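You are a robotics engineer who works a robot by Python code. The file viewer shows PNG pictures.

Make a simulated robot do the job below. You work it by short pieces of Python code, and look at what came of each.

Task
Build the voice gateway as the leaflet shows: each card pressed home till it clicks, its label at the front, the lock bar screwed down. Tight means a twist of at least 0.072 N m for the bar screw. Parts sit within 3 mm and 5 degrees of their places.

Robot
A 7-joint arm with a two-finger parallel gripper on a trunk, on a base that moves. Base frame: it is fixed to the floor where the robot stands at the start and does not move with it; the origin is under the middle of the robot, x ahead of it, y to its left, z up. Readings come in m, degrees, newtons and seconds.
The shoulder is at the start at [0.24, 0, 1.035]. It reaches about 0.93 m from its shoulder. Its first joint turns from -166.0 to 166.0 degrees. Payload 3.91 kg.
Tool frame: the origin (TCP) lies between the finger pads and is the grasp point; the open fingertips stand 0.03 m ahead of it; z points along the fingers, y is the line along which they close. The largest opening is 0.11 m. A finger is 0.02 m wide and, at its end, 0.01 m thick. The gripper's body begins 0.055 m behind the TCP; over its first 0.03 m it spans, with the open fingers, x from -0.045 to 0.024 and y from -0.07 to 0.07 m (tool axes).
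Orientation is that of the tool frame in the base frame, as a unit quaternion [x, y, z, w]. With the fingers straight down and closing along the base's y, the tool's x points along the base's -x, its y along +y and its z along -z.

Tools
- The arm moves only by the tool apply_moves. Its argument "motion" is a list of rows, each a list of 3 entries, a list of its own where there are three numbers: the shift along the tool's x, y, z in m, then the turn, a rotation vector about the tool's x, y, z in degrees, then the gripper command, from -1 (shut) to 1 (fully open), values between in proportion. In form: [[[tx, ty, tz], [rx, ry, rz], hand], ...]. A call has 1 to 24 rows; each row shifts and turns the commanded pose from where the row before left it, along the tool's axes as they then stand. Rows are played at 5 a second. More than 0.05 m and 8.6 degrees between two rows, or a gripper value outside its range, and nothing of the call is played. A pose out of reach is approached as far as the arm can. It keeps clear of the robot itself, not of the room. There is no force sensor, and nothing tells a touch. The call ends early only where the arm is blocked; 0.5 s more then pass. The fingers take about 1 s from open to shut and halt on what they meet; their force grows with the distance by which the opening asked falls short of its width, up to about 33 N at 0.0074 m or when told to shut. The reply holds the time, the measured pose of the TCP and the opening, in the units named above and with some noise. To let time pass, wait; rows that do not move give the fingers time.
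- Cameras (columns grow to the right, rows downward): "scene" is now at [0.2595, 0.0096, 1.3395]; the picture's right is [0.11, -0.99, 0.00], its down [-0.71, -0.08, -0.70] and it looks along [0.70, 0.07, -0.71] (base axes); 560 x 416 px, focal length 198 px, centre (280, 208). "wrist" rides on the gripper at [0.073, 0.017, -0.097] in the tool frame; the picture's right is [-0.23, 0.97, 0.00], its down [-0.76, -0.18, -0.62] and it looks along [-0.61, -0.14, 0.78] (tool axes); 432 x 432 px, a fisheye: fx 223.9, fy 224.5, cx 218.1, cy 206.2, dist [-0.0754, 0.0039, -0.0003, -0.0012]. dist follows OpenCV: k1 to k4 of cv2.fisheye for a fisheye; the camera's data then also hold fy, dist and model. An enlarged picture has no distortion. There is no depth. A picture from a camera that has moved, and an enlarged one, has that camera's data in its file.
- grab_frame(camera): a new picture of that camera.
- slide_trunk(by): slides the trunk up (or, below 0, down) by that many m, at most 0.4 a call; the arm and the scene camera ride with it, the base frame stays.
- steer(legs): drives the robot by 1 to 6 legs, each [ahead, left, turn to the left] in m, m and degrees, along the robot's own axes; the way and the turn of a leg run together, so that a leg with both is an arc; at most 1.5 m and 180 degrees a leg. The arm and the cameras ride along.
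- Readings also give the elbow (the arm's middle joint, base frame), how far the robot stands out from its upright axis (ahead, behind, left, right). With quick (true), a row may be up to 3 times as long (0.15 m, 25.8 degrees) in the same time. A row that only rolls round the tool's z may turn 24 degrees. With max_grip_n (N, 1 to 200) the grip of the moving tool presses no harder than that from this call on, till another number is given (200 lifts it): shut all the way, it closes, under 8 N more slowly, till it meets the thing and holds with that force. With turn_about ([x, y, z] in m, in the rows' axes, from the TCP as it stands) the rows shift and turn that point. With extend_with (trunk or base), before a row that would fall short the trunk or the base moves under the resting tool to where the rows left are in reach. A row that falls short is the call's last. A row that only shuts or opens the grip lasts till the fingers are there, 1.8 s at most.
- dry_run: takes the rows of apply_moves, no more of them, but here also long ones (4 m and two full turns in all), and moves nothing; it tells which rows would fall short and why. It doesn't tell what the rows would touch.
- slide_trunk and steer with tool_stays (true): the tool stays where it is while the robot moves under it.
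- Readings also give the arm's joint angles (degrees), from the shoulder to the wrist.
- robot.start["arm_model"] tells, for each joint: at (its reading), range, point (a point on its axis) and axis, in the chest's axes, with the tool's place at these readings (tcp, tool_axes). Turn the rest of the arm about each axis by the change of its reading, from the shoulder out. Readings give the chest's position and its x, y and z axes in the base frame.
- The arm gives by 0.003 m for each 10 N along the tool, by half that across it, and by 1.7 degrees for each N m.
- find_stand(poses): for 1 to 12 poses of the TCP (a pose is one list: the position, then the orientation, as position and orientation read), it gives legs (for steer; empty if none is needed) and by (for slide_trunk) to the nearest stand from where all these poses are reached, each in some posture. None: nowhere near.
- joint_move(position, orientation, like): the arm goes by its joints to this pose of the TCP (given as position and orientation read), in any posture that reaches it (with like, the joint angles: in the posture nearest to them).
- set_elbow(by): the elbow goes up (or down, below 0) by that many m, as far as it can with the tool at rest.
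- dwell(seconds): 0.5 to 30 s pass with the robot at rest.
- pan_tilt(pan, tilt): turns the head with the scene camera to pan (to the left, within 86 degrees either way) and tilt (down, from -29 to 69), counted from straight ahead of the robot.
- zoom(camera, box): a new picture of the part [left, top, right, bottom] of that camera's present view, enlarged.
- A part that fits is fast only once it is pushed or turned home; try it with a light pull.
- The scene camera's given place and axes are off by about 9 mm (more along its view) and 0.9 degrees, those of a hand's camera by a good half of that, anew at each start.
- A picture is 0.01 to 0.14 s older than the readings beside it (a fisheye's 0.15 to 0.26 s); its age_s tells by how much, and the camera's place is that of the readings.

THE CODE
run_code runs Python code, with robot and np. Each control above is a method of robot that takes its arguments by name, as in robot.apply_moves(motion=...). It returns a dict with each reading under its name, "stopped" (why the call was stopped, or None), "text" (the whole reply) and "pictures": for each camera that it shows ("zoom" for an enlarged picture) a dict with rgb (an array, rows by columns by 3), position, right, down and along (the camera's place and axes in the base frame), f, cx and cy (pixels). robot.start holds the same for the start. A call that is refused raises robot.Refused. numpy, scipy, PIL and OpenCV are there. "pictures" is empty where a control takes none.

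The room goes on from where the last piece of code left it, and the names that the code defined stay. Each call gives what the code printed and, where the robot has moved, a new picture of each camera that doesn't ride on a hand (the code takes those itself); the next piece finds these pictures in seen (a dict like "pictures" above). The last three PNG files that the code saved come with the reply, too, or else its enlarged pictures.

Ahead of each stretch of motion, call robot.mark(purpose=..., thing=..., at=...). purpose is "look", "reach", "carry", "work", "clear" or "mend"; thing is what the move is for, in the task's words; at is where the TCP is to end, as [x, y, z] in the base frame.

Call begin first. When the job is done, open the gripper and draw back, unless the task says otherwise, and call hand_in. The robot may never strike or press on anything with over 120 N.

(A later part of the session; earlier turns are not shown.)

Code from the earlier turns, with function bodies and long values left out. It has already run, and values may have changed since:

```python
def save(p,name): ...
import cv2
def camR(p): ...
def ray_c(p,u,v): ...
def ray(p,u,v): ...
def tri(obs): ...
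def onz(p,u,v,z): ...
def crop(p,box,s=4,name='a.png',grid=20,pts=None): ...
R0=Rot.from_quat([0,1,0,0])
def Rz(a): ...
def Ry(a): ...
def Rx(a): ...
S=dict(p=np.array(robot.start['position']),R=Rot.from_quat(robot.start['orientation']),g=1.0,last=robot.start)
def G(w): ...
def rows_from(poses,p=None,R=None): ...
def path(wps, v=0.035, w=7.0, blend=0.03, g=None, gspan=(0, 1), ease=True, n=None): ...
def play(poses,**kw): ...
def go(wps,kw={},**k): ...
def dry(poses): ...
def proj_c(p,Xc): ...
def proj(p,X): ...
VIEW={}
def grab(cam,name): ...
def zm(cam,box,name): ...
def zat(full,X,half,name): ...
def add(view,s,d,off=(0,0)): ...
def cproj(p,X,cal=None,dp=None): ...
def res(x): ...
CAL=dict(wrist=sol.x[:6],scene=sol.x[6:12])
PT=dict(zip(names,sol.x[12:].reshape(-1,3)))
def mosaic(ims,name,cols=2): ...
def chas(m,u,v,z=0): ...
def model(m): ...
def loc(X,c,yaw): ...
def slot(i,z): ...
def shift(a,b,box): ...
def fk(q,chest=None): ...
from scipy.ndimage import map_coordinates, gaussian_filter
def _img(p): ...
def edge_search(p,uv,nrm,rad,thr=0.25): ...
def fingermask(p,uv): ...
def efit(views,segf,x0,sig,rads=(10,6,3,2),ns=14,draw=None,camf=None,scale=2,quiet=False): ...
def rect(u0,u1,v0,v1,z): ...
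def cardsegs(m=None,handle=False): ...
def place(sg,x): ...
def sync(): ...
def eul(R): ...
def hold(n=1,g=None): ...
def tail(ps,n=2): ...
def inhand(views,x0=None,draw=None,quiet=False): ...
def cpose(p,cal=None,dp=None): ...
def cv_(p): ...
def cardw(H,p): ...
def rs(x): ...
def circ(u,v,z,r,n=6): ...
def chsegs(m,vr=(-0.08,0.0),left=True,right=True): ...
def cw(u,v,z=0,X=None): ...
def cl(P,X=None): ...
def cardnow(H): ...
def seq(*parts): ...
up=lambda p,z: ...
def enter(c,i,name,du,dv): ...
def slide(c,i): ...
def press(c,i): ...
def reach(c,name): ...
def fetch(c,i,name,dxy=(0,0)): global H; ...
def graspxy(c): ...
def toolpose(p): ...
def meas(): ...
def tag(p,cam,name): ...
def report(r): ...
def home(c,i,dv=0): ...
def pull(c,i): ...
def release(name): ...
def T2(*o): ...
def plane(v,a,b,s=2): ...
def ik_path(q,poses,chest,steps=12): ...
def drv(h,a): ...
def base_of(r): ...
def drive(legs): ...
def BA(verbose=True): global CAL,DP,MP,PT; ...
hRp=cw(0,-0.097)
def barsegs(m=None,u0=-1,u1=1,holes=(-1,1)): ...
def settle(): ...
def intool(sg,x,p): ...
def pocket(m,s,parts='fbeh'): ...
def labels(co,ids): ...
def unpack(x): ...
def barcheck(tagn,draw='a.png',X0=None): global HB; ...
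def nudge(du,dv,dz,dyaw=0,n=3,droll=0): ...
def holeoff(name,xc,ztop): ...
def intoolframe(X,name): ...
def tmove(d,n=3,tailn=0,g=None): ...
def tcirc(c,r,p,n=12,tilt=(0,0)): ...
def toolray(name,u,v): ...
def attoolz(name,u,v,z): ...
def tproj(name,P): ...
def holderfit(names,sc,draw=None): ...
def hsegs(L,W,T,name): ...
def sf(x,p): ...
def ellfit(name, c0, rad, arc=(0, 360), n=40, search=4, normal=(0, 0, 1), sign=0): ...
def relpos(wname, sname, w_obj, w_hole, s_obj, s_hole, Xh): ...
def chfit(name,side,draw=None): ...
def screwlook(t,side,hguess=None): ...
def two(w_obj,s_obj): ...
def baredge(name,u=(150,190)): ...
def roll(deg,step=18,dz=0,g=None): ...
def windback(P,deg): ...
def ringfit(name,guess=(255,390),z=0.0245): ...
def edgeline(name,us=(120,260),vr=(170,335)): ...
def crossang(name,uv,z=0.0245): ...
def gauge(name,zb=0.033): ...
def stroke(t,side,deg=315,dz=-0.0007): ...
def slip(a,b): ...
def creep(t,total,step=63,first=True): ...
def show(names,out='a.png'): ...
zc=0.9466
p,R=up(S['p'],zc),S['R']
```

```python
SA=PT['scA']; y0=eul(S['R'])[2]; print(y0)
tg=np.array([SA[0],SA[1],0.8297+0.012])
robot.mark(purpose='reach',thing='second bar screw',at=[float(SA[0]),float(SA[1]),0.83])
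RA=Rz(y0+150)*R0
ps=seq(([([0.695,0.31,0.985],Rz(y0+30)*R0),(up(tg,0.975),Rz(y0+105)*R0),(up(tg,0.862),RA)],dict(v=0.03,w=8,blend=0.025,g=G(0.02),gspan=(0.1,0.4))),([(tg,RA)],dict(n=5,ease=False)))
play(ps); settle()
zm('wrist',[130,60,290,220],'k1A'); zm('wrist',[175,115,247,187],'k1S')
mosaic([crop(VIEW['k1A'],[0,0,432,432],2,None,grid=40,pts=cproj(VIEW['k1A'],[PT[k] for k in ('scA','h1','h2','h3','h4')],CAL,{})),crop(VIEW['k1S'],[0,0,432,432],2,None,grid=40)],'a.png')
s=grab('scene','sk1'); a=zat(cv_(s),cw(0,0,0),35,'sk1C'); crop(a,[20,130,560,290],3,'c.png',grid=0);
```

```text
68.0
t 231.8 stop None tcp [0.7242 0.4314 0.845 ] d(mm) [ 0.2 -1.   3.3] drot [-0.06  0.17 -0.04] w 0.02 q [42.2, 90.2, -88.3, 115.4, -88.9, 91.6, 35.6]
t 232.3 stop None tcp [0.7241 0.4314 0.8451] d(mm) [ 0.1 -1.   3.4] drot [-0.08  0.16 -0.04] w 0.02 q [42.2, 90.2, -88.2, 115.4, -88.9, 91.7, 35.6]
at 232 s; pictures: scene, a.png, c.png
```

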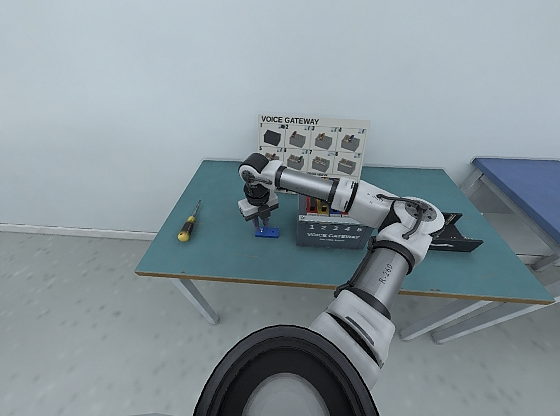

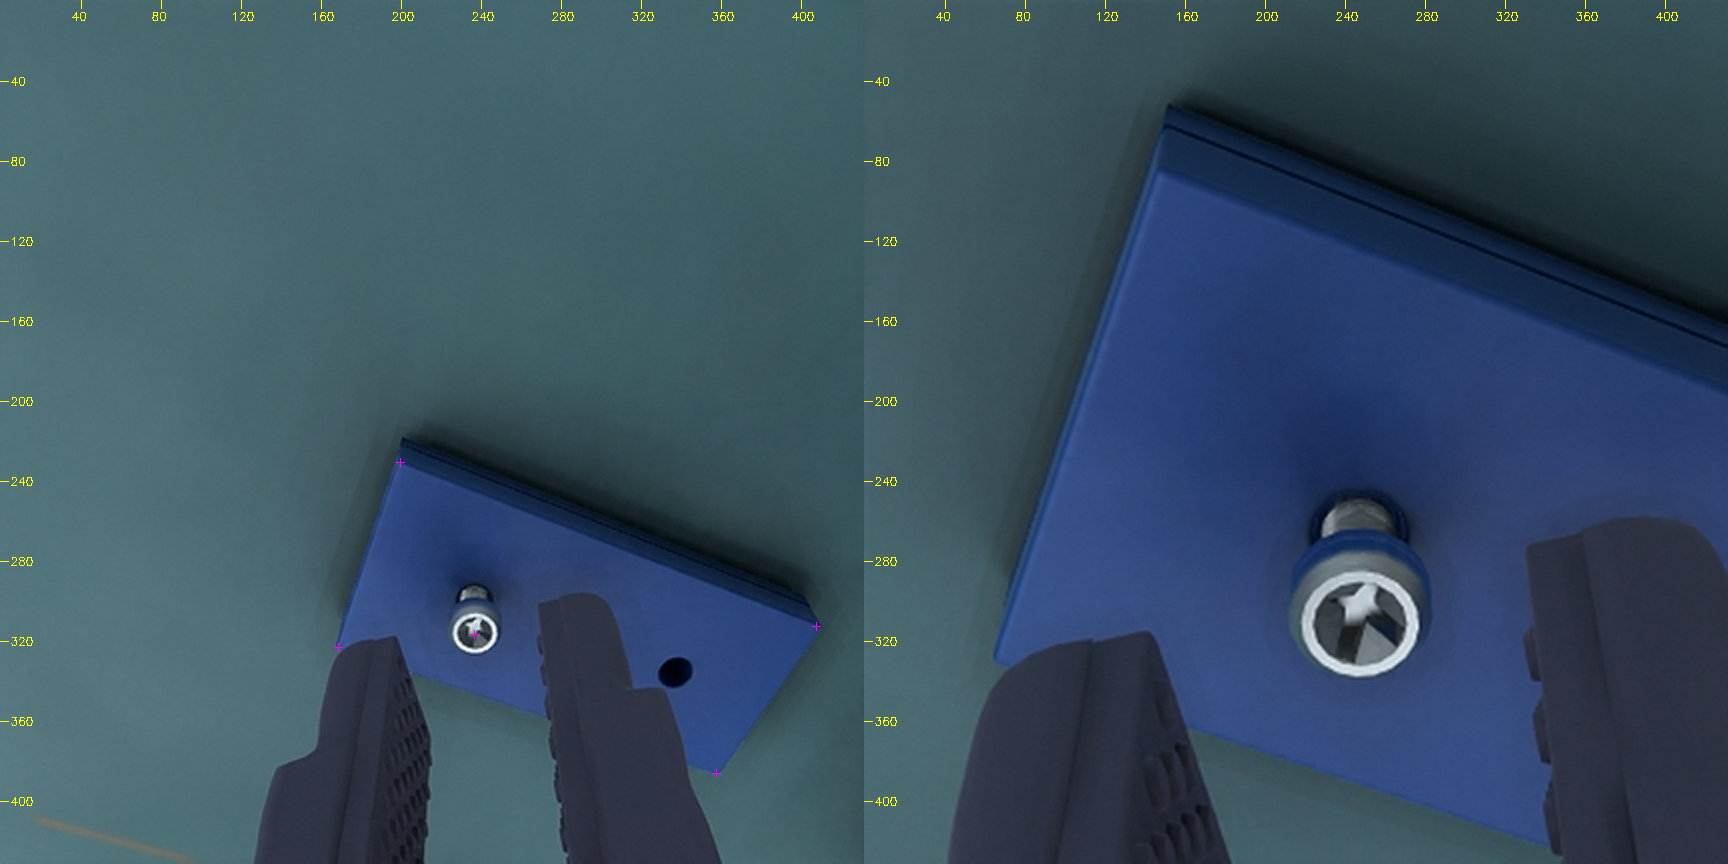

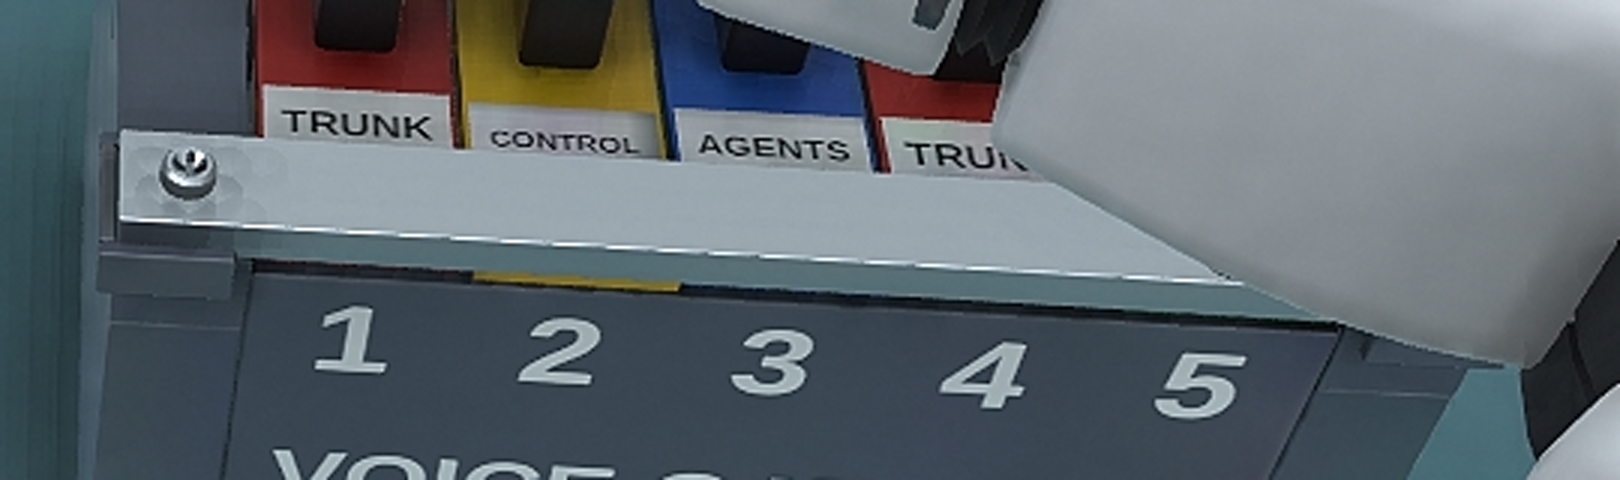

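```python
print(S['last']['elbow'])
def headpose(name,guess,z):
    for it in range(3):
        uv,rr=ringfit(name,guess,z); o,d=toolray(name,*uv); dist=(z-o[2])/d[2]*0.0029/rr; X=o+d*dist; z=X[2]; guess=uv
    print(name,'ring',uv.round(1),'head in tool',(X*1e3).round(2)); return X
headpose('h1S',(249,323),0.039); headpose('i2S',(256,392),0.0245); X=headpose('k1S',(248.5,311.5),0.041)
print('by known height',attoolz('k1S',248.3,311.5,S['m'][2]-SA[2])*1e3)
```

```text
[0.589, 0.0986, 1.0407]
h1S ring [248.7 322.2] head in tool [-0.44 -0.85 40.97]
i2S ring [256.7 392.3] head in tool [-1.11 -0.15 25.11]
k1S ring [247.6 311.7] head in tool [ 0.55 -0.74 41.86]
by known height [ 0.588  -0.6408 41.8063]
at 232 s; pictures: none, as the robot has not moved
```

```python
tmove([0.0013,-0.0006,0.0158],n=5); settle()
zm('wrist',[175,115,247,187],'k2S'); X=headpose('k2S',(256,385),0.026); crop(VIEW['k2S'],[150,220,370,432],3,'a.png',grid=20);
```

```text
t 233.6 stop None tcp [0.7231 0.4344 0.8288] d(mm) [-1.5  0.7  2.9] drot [-0.2   0.24 -0.11] w 0.02 q [41.7, 89.2, -90.0, 115.1, -90.6, 90.5, 35.8]
t 234.1 stop None tcp [0.7232 0.4344 0.829 ] d(mm) [-1.4  0.7  3.1] drot [-0.19  0.21 -0.1 ] w 0.02 q [41.8, 89.2, -90.0, 115.2, -90.6, 90.5, 35.8]
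k2S ring [272.4 393.3] head in tool [-1.83  1.56 25.35]
at 234 s; pictures: scene, a.png
```

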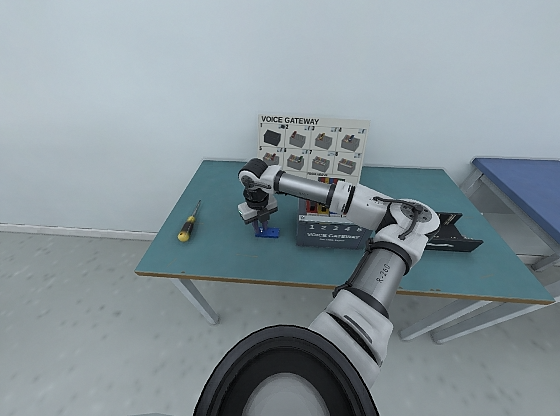

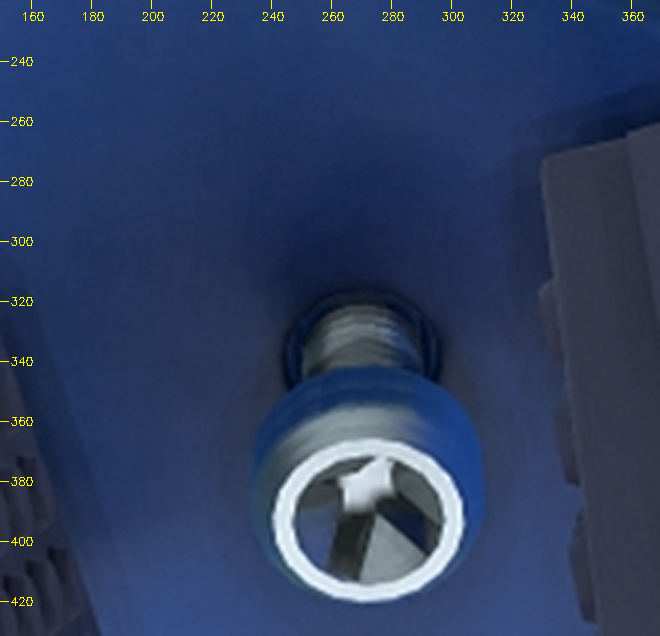

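```python
tmove([-0.0007,0.0015,0.0003],n=2,g=G(0.016)); settle()
zm('wrist',[175,115,247,187],'k3S'); X=headpose('k3S',(258,392),0.025)
if abs(X[1]+0.00015)<0.0008 and abs(X[0]+0.0009)<0.001:
    q=S['p'].copy(); play([(q,S['R'],-1.0)])
    robot.mark(purpose='carry',thing='second bar screw',at=[float(hRp[0]),float(hRp[1]),0.955])
    play([(q+[0,0,z],S['R'],-1.0) for z in (0.001,0.003,0.006,0.010,0.015,0.022)])
    zm('wrist',[175,115,247,187],'k4S'); headpose('k4S',(257,392),0.025); crop(VIEW['k4S'],[150,220,370,432],3,'a.png',grid=20)
```

```text
t 235.1 stop None tcp [0.7252 0.4324 0.829 ] d(mm) [0.2 0.3 3.4] drot [-0.17  0.28 -0.07] w 0.0163 q [41.8, 89.2, -90.0, 115.0, -90.6, 90.5, 35.6]
t 235.6 stop None tcp [0.7253 0.4325 0.829 ] d(mm) [0.3 0.4 3.4] drot [-0.17  0.28 -0.07] w 0.0163 q [41.8, 89.2, -90.0, 115.0, -90.6, 90.5, 35.6]
k3S ring [260.5 397.7] head in tool [-2.14  0.07 25.45]
at 236 s; pictures: scene, 670_zoom.png
```

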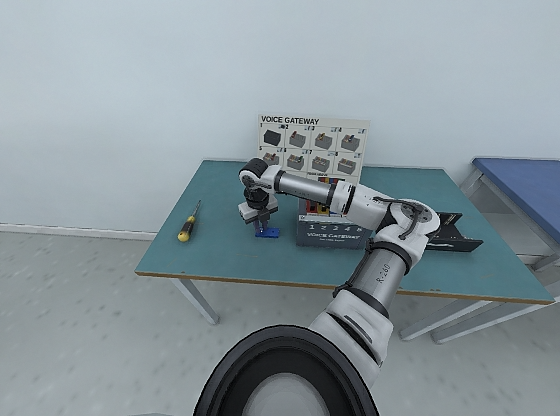

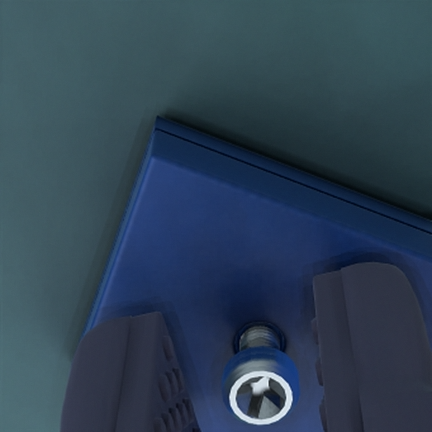

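```python
q=S['p']+S['R'].apply([-0.0008,0,0]); play([(q,S['R'],G(0.016)),(q,S['R'],-1.0)])
robot.mark(purpose='carry',thing='second bar screw',at=[float(hRp[0]),float(hRp[1]),0.955])
play([(q+[0,0,z],S['R'],-1.0) for z in (0.001,0.003,0.006,0.010,0.015,0.022)])
zm('wrist',[175,115,247,187],'k4S'); headpose('k4S',(257,392),0.025); crop(VIEW['k4S'],[150,220,370,432],3,'a.png',grid=20);
```

```text
t 236.5 stop None tcp [0.7241 0.4326 0.8292] d(mm) [-0.3  1.1  3.6] drot [-0.17  0.25 -0.05] w 0.0077 q [42.0, 89.2, -90.0, 115.2, -90.6, 90.5, 35.6]
t 238.1 stop None tcp [0.7238 0.4317 0.8481] d(mm) [-0.6  0.2  0.5] drot [-0.25  0.25 -0.09] w 0.0077 q [42.1, 90.7, -87.9, 115.3, -88.3, 91.8, 35.7]
k4S ring [256.  388.5] head in tool [-1.11 -0.22 25.97]
at 238 s; pictures: scene, a.png
```

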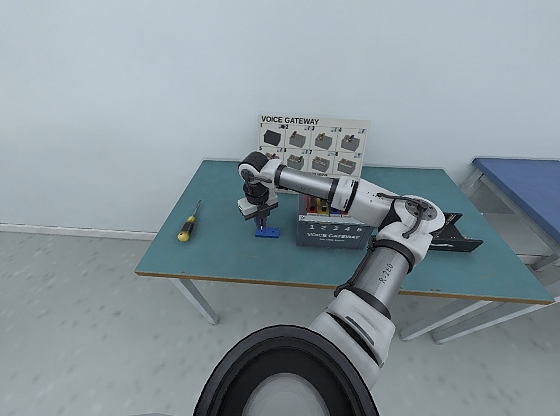

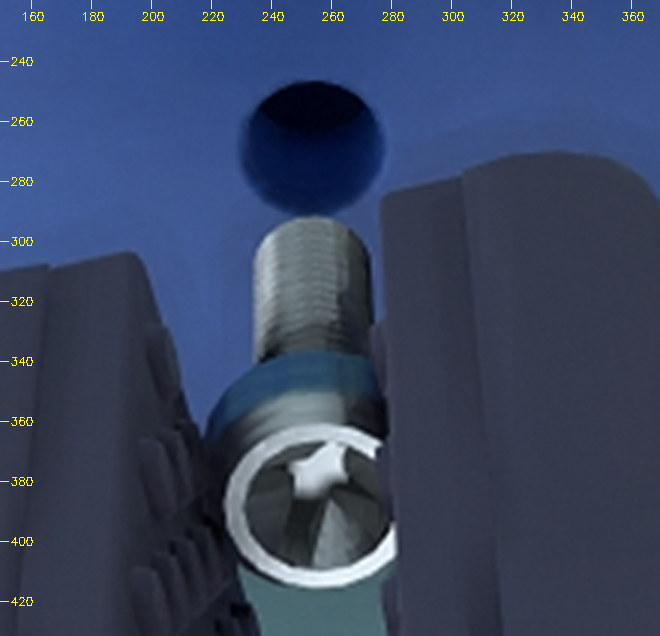

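```python
hRp=PT['hR'].copy(); hLp=PT['hL'].copy()
tg=np.array([hRp[0]+0.0001,hRp[1]+0.0004,0.9638]); RH=Rz(-15)*R0
ps=seq(([(up(S['p'],0.93),Rz(238)*R0),([0.705,0.39,0.995],Rz(262)*R0),([0.685,0.25,0.995],Rz(305)*R0),(up(tg,0.995),RH),(up(tg,0.977),RH)],dict(v=0.03,w=8,blend=0.02)),([(tg,RH)],dict(n=4,ease=False)))
play(ps); settle()
screwlook('m1',-1)
```

```text
t 243.0 stop None tcp [0.7024 0.1047 0.965 ] d(mm) [1.4 0.3 1.2] drot [-0.09  0.05 -0.2 ] w 0.0077 q [83.5, 101.2, -77.7, 109.2, -75.3, 97.7, -136.5]
t 243.5 stop None tcp [0.7024 0.1048 0.9652] d(mm) [1.5 0.4 1.4] drot [-0.08  0.04 -0.21] w 0.0077 q [83.5, 101.2, -77.7, 109.2, -75.3, 97.7, -136.5]
at 244 s; pictures: scene, a.png
```

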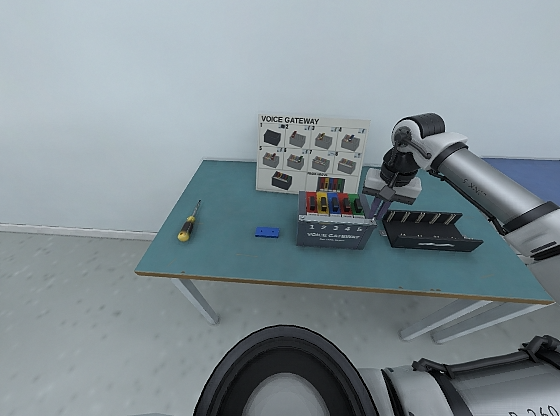

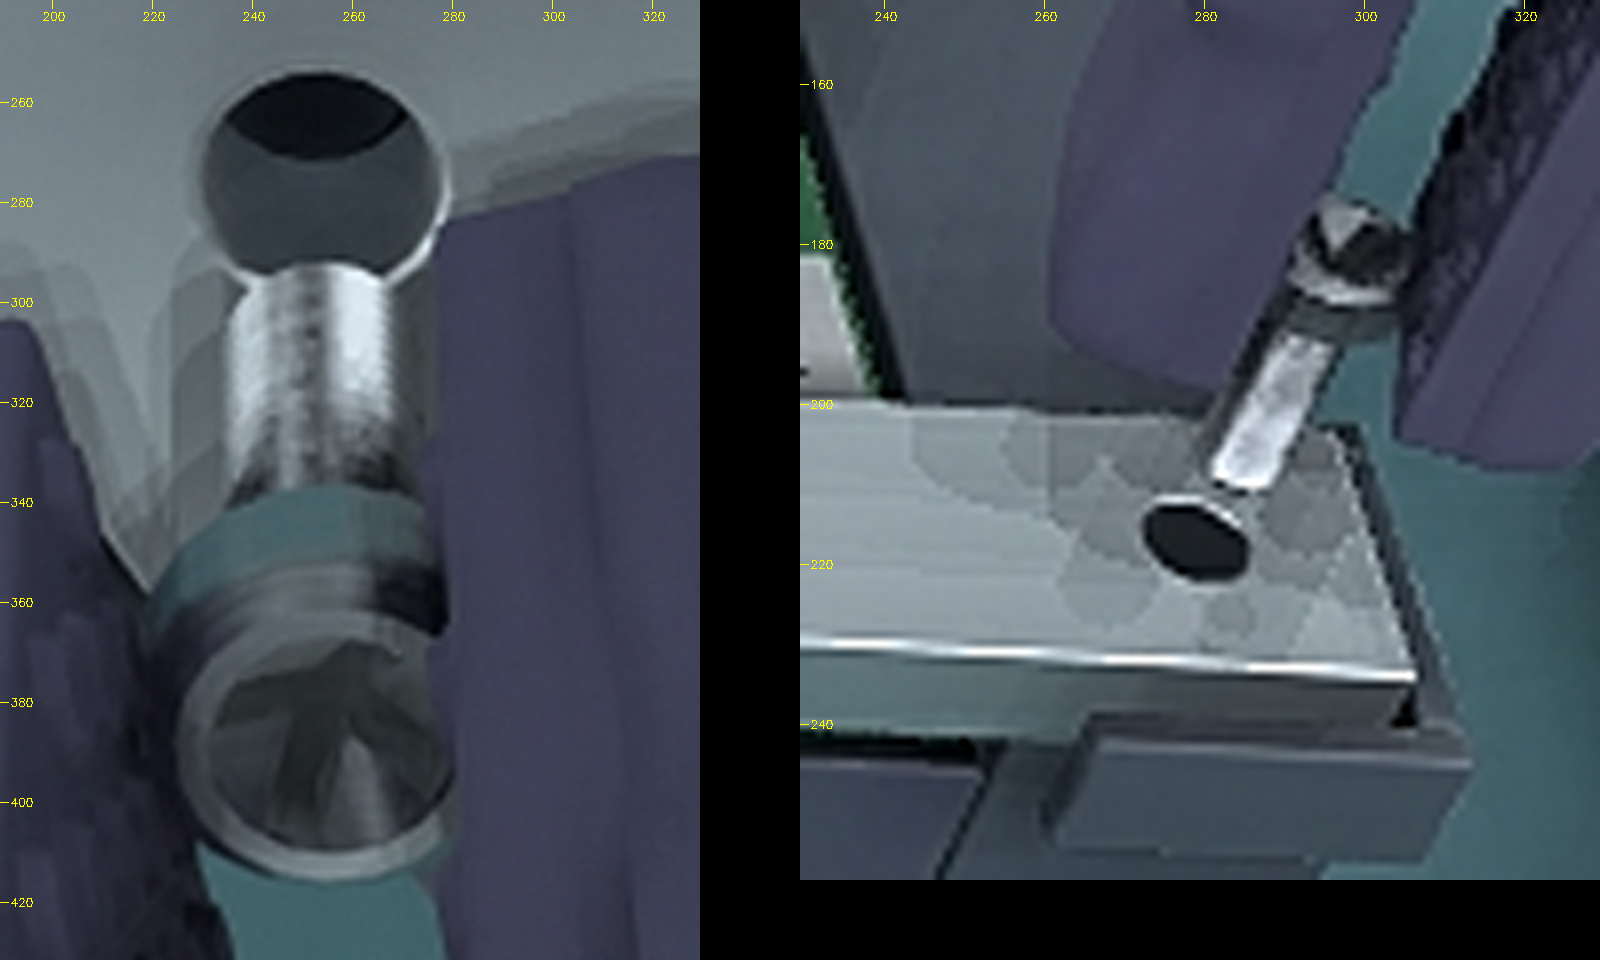

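```python
Xh=up(hRp,0.9165)
uvh,rr=ellfit('m1S',onz(cv_(VIEW['m1S']),254,275,Xh[2]),0.003,arc=(-120,120)); print(uvh,rr)
d1=relpos('m1S','sm1S',(253.5,308.7),uvh,(284.6,207.4),(279,216.8),Xh)
d2=relpos('m1S','sm1S',(256,388.5),uvh,(298.2,179.6),(279,216.8),Xh)
```

```text
[253.2966 276.03  ] 0.0030336963564210587
two views (mm) [ 1.69 -1.02  5.17]
  wrist ray at height 0 [ 4.13 -2.26  0.  ]
  wrist ray at height 2 [ 3.2  -1.76  2.  ]
  wrist ray at height 3 [ 2.74 -1.51  3.  ]
  wrist ray at height 4 [ 2.27 -1.26  4.  ]
  wrist ray at height 5 [ 1.8  -1.01  5.  ]
  wrist ray at height 6 [ 1.34 -0.76  6.  ]
two views (mm) [ 1.56 -0.74 24.86]
  wrist ray at height 0 [15.05 -7.91  0.  ]
  wrist ray at height 2 [13.96 -7.33  2.  ]
  wrist ray at height 3 [13.42 -7.04  3.  ]
  wrist ray at height 4 [12.88 -6.75  4.  ]
  wrist ray at height 5 [12.34 -6.46  5.  ]
  wrist ray at height 6 [11.79 -6.17  6.  ]
at 244 s; pictures: none, as the robot has not moved
```

```python
robot.mark(purpose='work',thing='second bar screw into the right hole',at=[float(hRp[0]),float(hRp[1]),0.95])
q=S['p']+[-0.0016,0.0009,0]
play([(q+[0,0,z],S['R'],-1.0) for z in (-0.001,-0.0025,-0.0037,-0.0044)]); settle(); screwlook('m2',-1)
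```

```text
t 244.4 stop None tcp [0.6997 0.1052 0.963 ] d(mm) [ 0.4 -0.1  3.6] drot [-0.01  0.01 -0.3 ] w 0.0077 q [83.8, 101.0, -77.9, 109.8, -75.4, 97.5, -136.3]
t 244.9 stop None tcp [0.6996 0.1053 0.9631] d(mm) [0.3 0.  3.7] drot [-0.02 -0.   -0.3 ] w 0.0077 q [83.8, 101.0, -77.9, 109.8, -75.4, 97.5, -136.3]
at 245 s; pictures: scene, a.png
```

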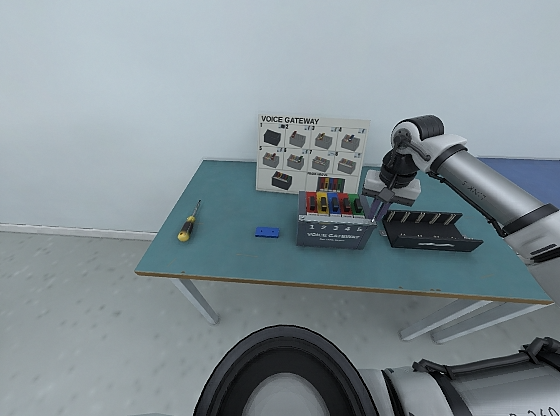

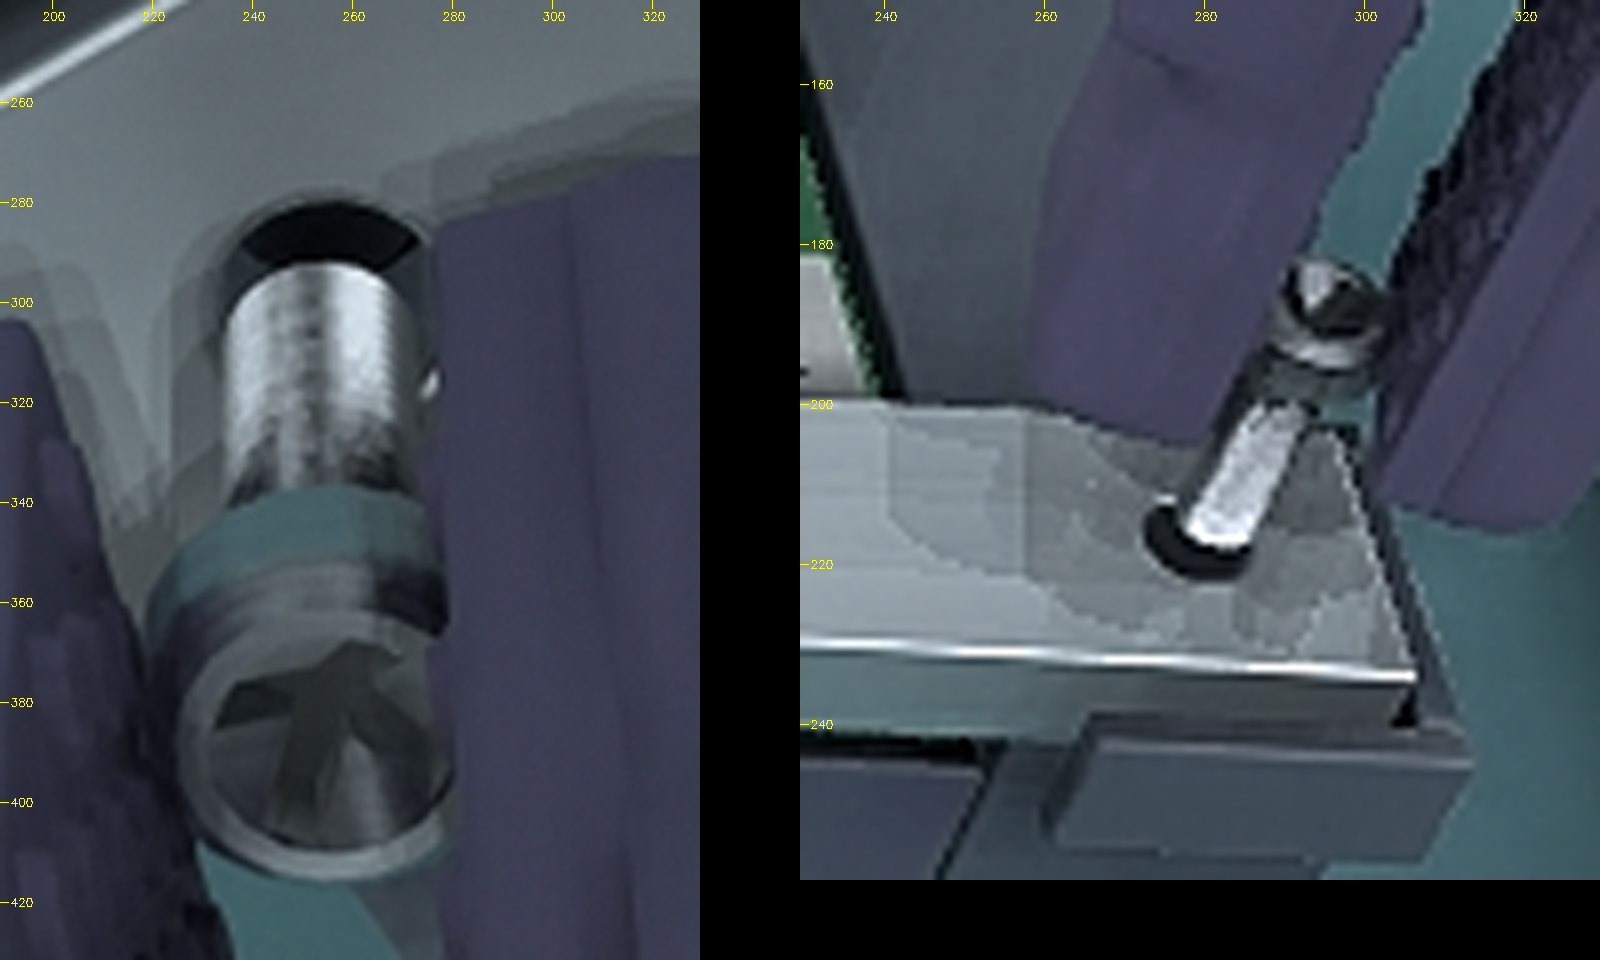

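```python
q=S['p'].copy()
play([(q+[0,0,-z],S['R'],-1.0) for z in (0.001,0.002,0.003,0.004)]); settle(); screwlook('m3',-1)
```

```text
t 246.1 stop None tcp [0.7007 0.1047 0.9586] d(mm) [ 1.4 -0.6  3.2] drot [ 0.06  0.01 -0.27] w 0.0077 q [83.7, 100.7, -78.4, 110.0, -75.9, 97.1, -136.2]
t 246.6 stop None tcp [0.7007 0.1048 0.9586] d(mm) [ 1.4 -0.5  3.2] drot [ 0.05  0.01 -0.26] w 0.0077 q [83.7, 100.7, -78.3, 110.0, -75.9, 97.1, -136.2]
at 247 s; pictures: scene, a.png
```

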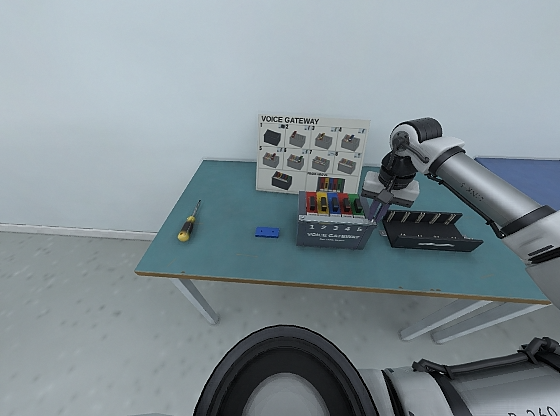

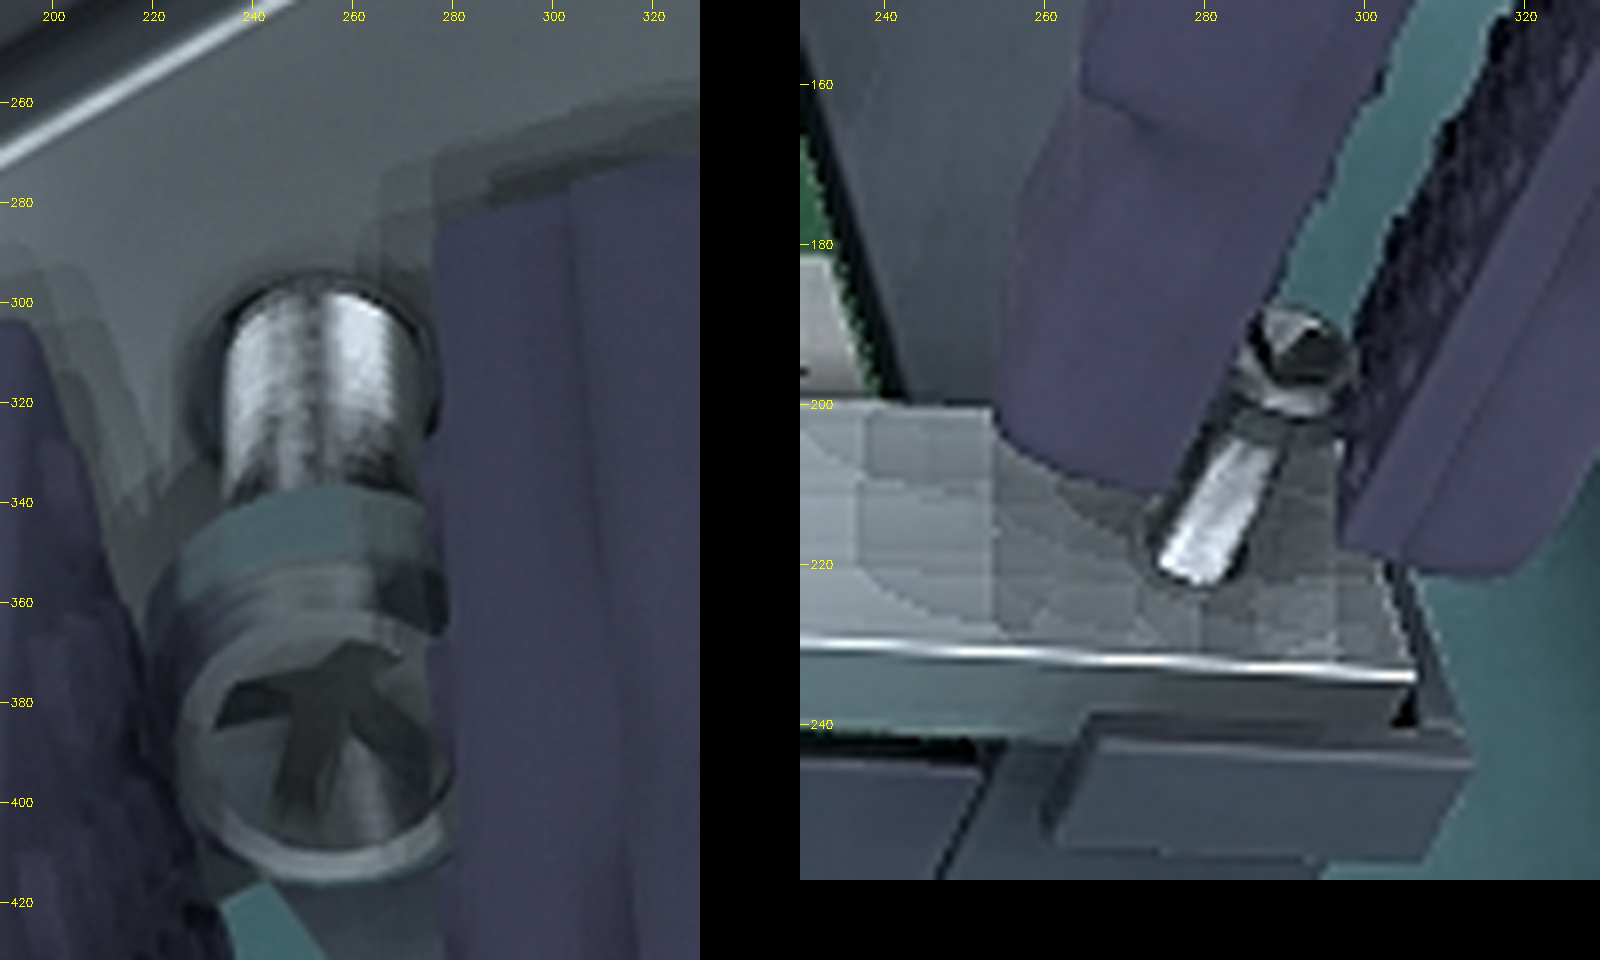

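```python
q=S['p'].copy()
play([(q+[0.0002,0,-z],S['R'],-1.0) for z in (0.0015,0.003,0.0045,0.006,0.0075,0.0087,0.0098)]); settle(); screwlook('m4',-1)
def edgeline(name,us=(120,260),vr=(170,345)):
    g=np.asarray(VIEW[name]['rgb'],float).mean(2); P=[]
    for u in range(us[0],us[1],3):
        c=g[:,u-1:u+2].mean(1); i=vr[0]+np.argmax((c-gaussian_filter(c,5))[vr[0]:vr[1]]); w=np.clip(c[i-3:i+4]-c[i-3:i+4].min(),0,None); P.append((u,(np.arange(i-3,i+4)*w).sum()/w.sum()))
    P=np.array(P); best=None
    for i in range(len(P)):
        for j in range(i+5,len(P)):
            k0=(P[j,1]-P[i,1])/(P[j,0]-P[i,0]); k1=P[i,1]+k0*(200-P[i,0]); m=np.abs(k0*(P[:,0]-200)+k1-P[:,1])<0.7
            if best is None or m.sum()>best.sum(): best=m
    return np.polyfit(P[best,0]-200,P[best,1],1)
gauge('m4S'); gauge('j8S')
```

```text
t 248.0 stop None tcp [0.6995 0.1055 0.9526] d(mm) [0.  0.2 7. ] drot [-0.17 -0.29 -0.21] w 0.0077 q [83.9, 100.2, -78.8, 110.6, -76.6, 96.6, -136.0]
t 248.5 stop None tcp [0.6996 0.1054 0.9526] d(mm) [0.1 0.1 7. ] drot [-0.18 -0.29 -0.21] w 0.0077 q [83.9, 100.2, -78.8, 110.6, -76.6, 96.6, -136.0]
m4S ring [256.4 389.1] r 2.85 edge [ -0.557 292.269] head top above bar 9.94 mm head in tool [ 0.54  0.2  23.06]
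j8S ring [260.1 370.5] r 2.81 edge [  0.333 256.061] head top above bar 4.35 mm head in tool [-0.45  0.47 28.65]
at 249 s; pictures: scene, a.png
```

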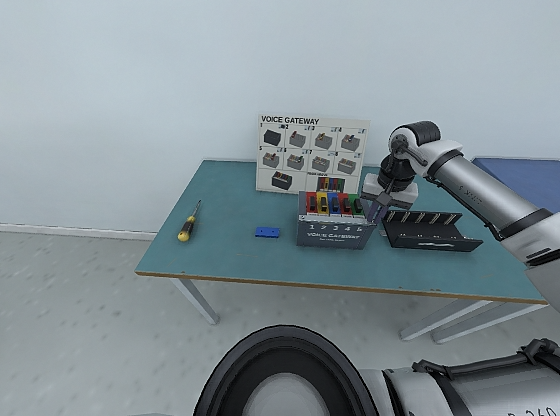

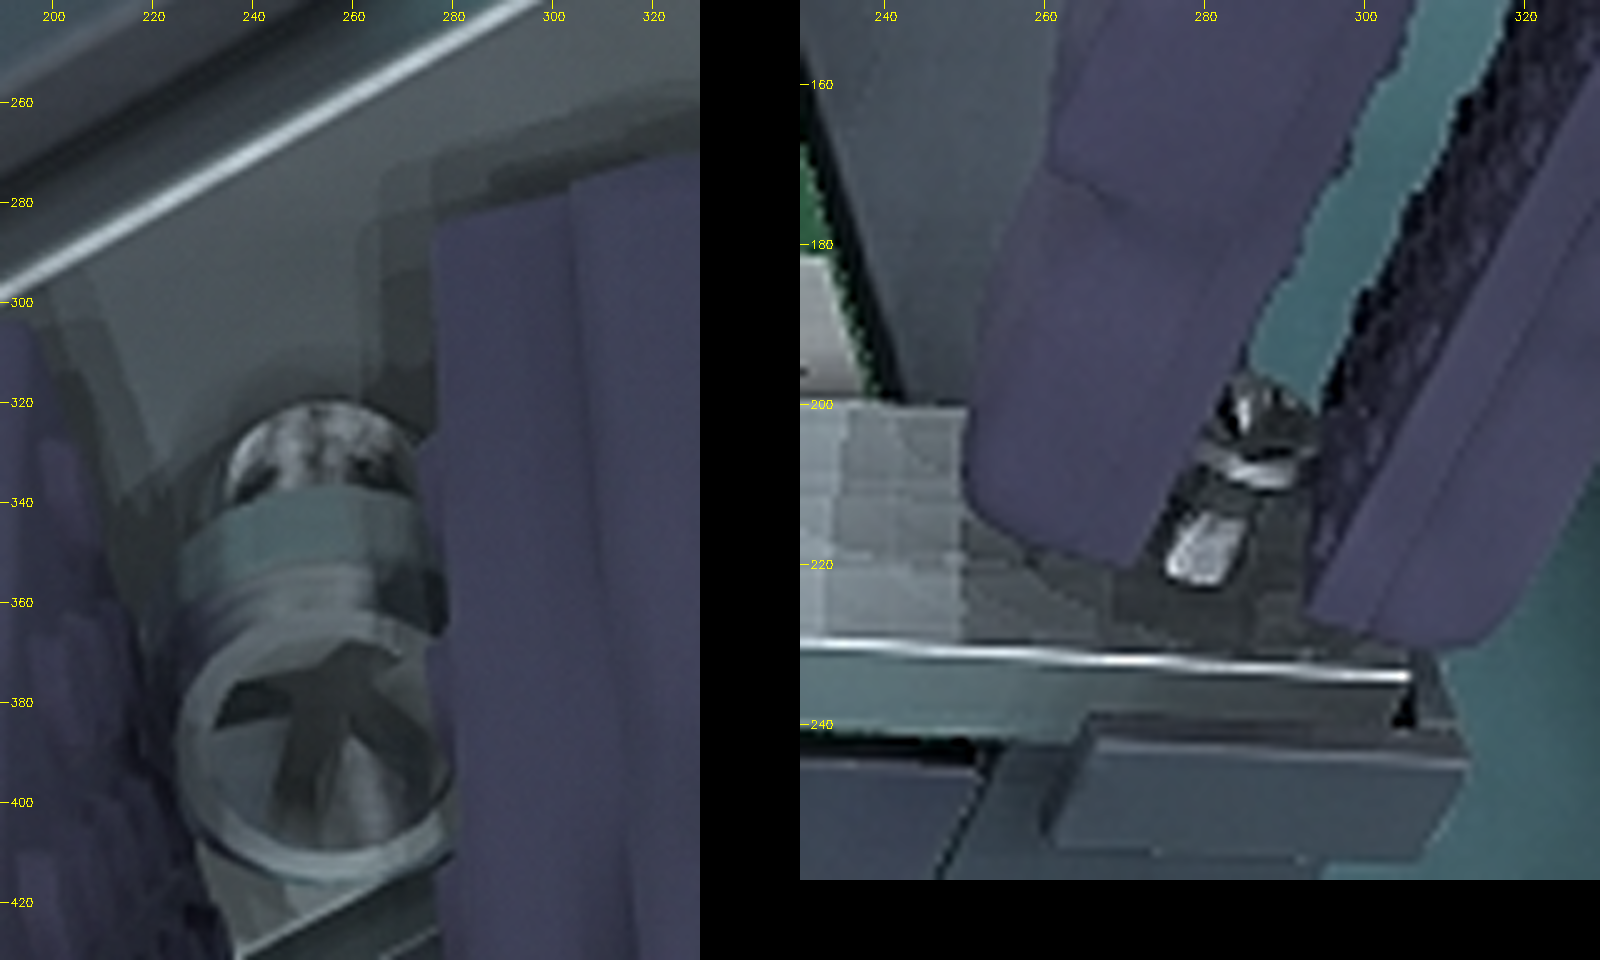

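```python
ims=[]
for n,b in (('m1S',[220,240,290,310]),('i1S',[228,255,298,325]),('m4S',[220,300,290,370])):
    g=np.asarray(VIEW[n]['rgb'],float); g=cv2.GaussianBlur(g,(0,0),0.6); g=np.clip((g-8)*(5 if n!='m4S' else 2.2),0,255); ims.append(crop(g,b,8,None,grid=10))
mosaic(ims,'a.png',cols=3)
```

```text
at 249 s; pictures: a.png
```

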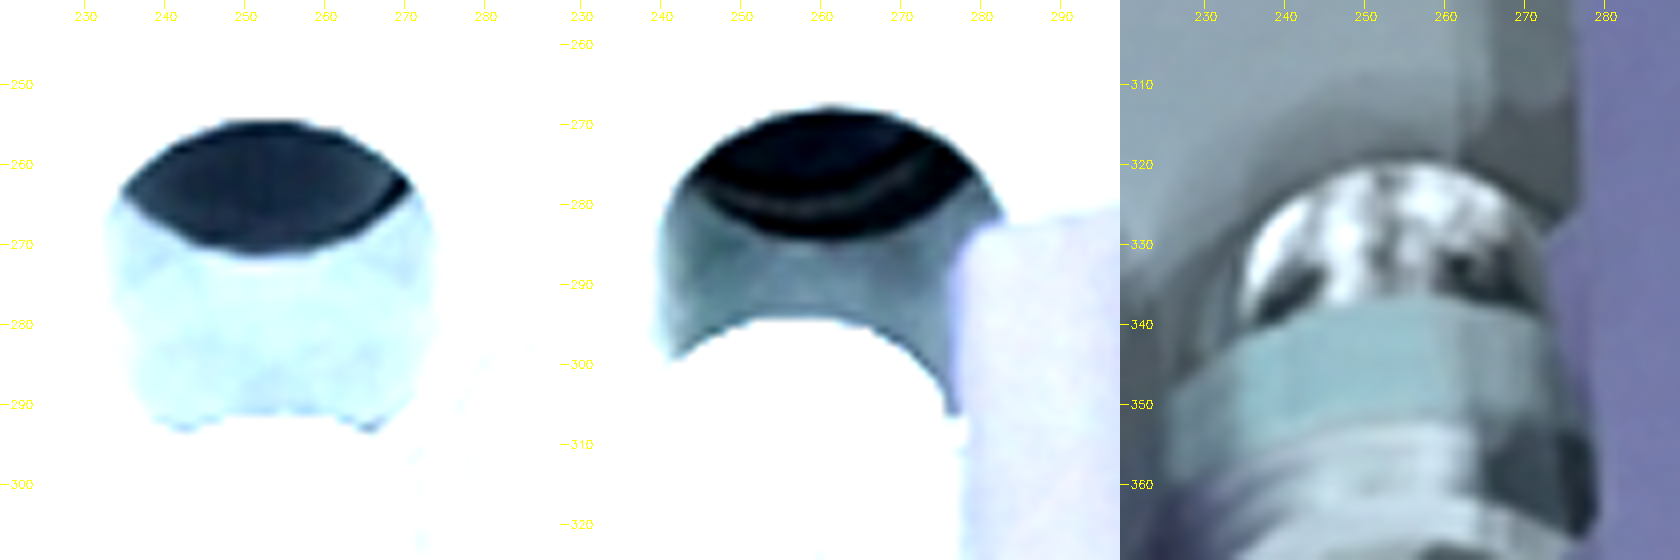

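```python
screwlook('r10',-1)
w=grab('wrist','w_r10'); s=grab('scene','s_r10')
from PIL import Image
Image.fromarray(VIEW['r10S']['rgb']).resize((864,864),Image.LANCZOS).save('b.png')
Image.fromarray(VIEW['r10A']['rgb']).resize((864,864),Image.LANCZOS).save('c.png')
try: gauge('r10S')
except Exception as e: print(e)
```

```text
r10S ring [256.4 389.1] r 2.85 edge [ -0.557 292.268] head top above bar 9.94 mm head in tool [ 0.54  0.2  23.06]
at 249 s; pictures: a.png, b.png, c.png
```

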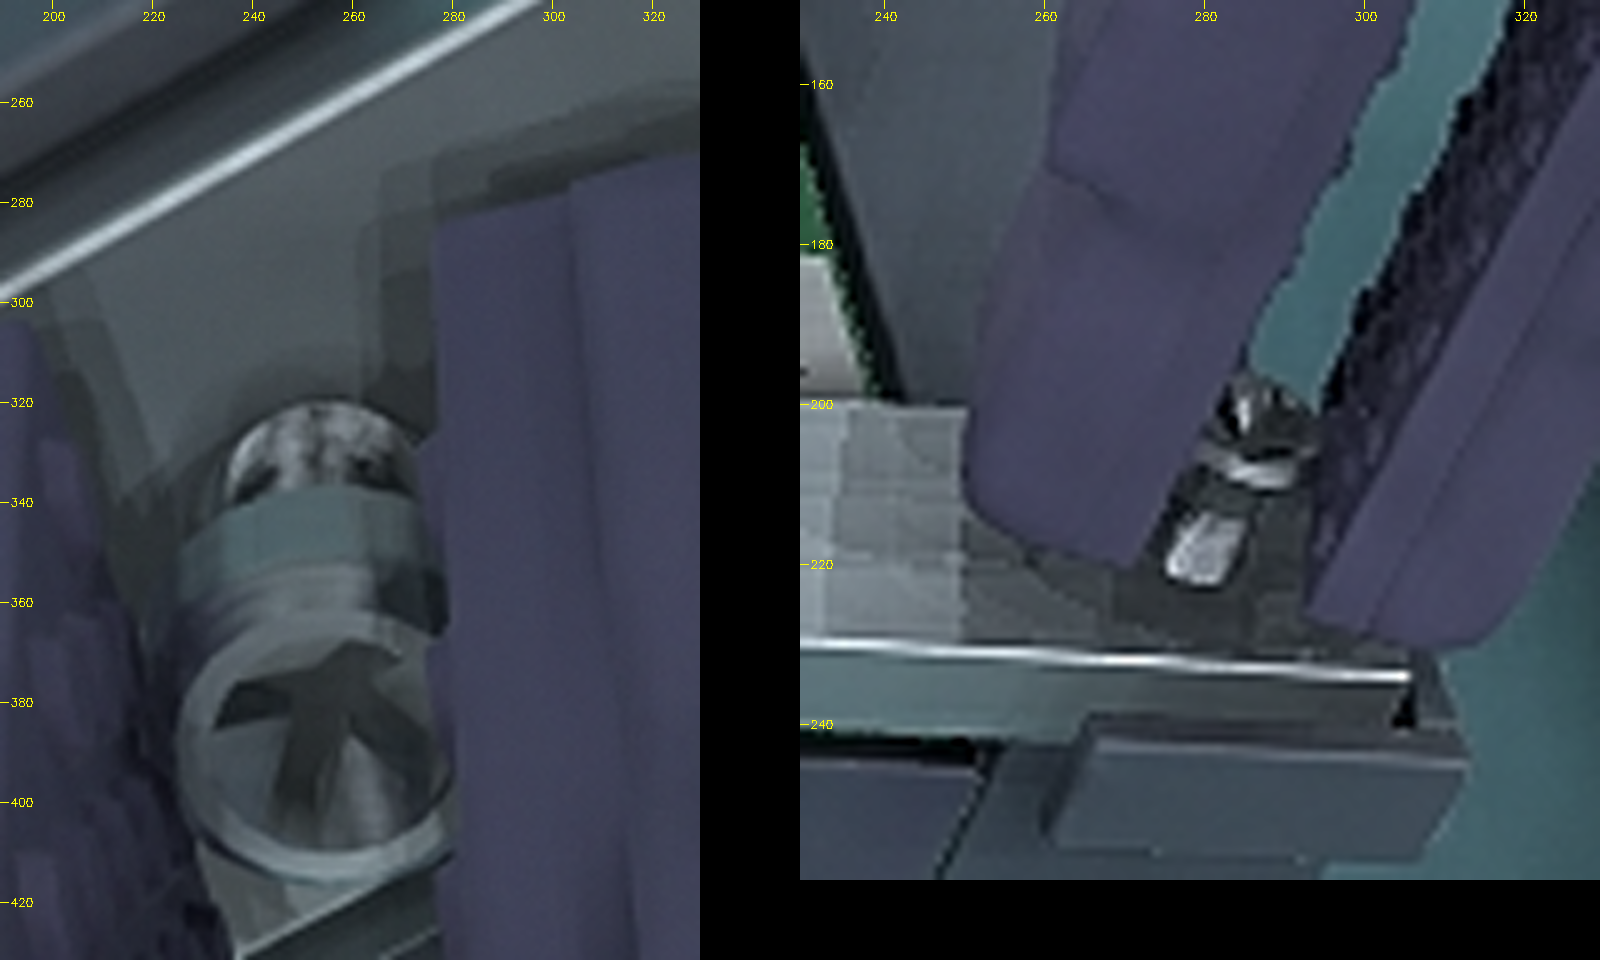

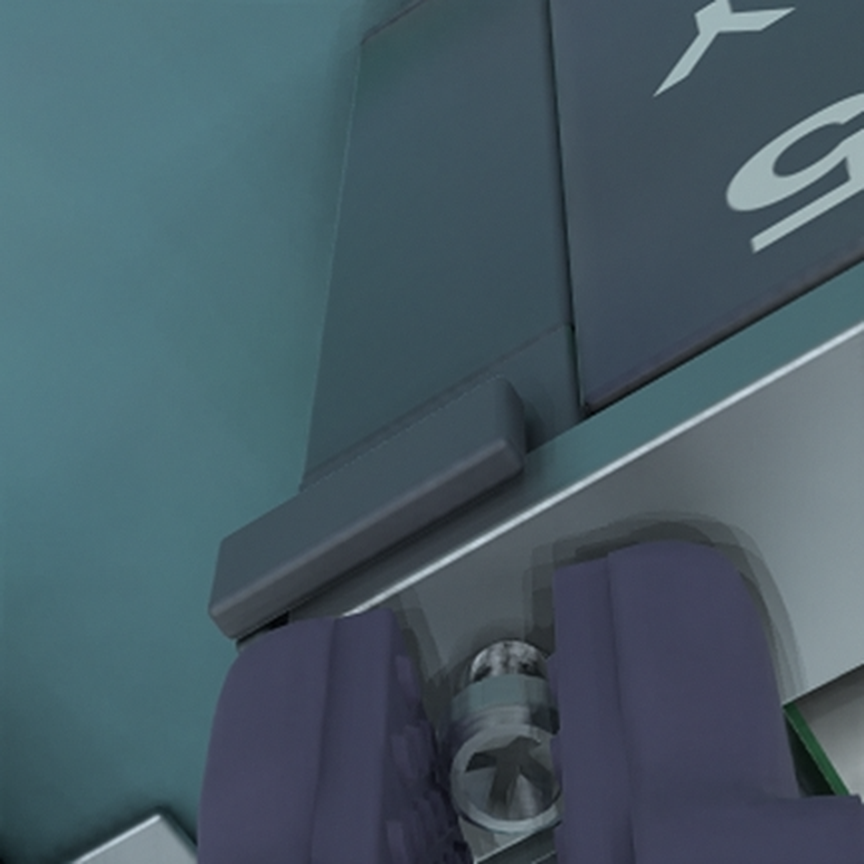

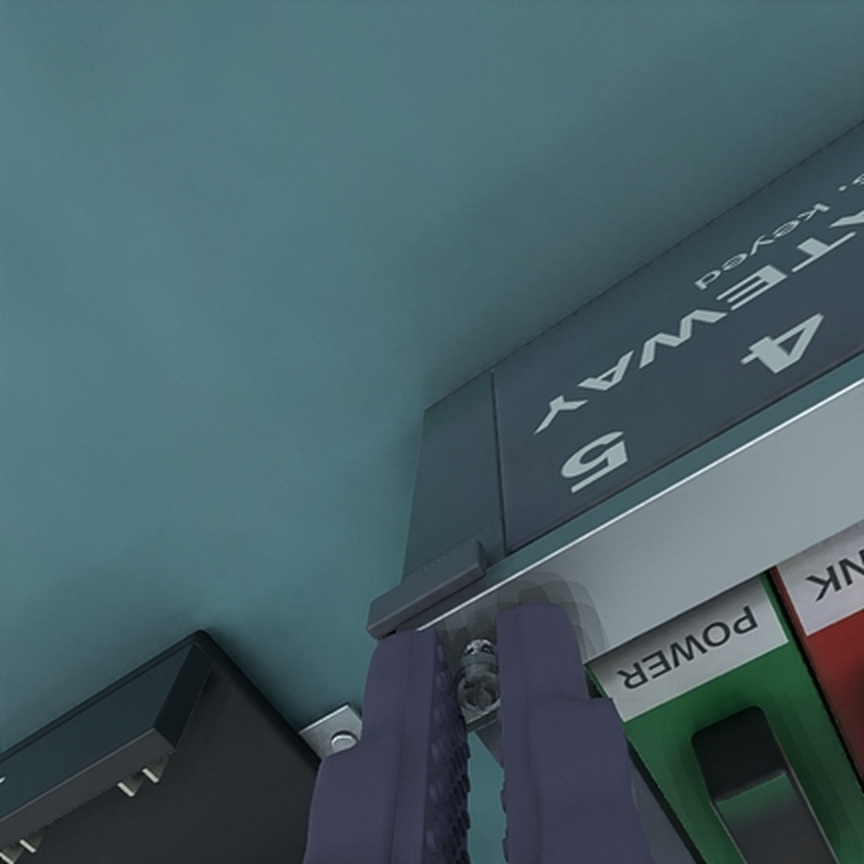

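```python
robot.mark(purpose='work',thing='right bar screw',at=[0.7004,0.1051,0.949])
nudge(0.0009,-0.0002,0.0018,n=3)
screwlook('r11',-1)
try: gauge('r11S')
except Exception as e: print(e)
print(S['p'],meas()[0])
```

```text
t 249.2 stop None tcp [0.6992 0.1046 0.9523] d(mm) [-1.2 -0.6  4.9] drot [-0.11  0.04 -0.31] w 0.0077 q [83.7, 100.3, -78.9, 110.3, -76.4, 96.8, -136.0]
t 249.7 stop None tcp [0.6996 0.1046 0.9522] d(mm) [-0.8 -0.6  4.8] drot [-0.1   0.04 -0.3 ] w 0.0077 q [83.7, 100.3, -78.9, 110.3, -76.4, 96.8, -136.1]
r11S ring [256.4 389.4] r 2.84 edge [ -0.562 286.177] head top above bar 11.24 mm head in tool [ 1.29  0.37 21.76]
[0.7004 0.1052 0.9474] [0.6996 0.1046 0.9522]
at 250 s; pictures: scene, a.png
```

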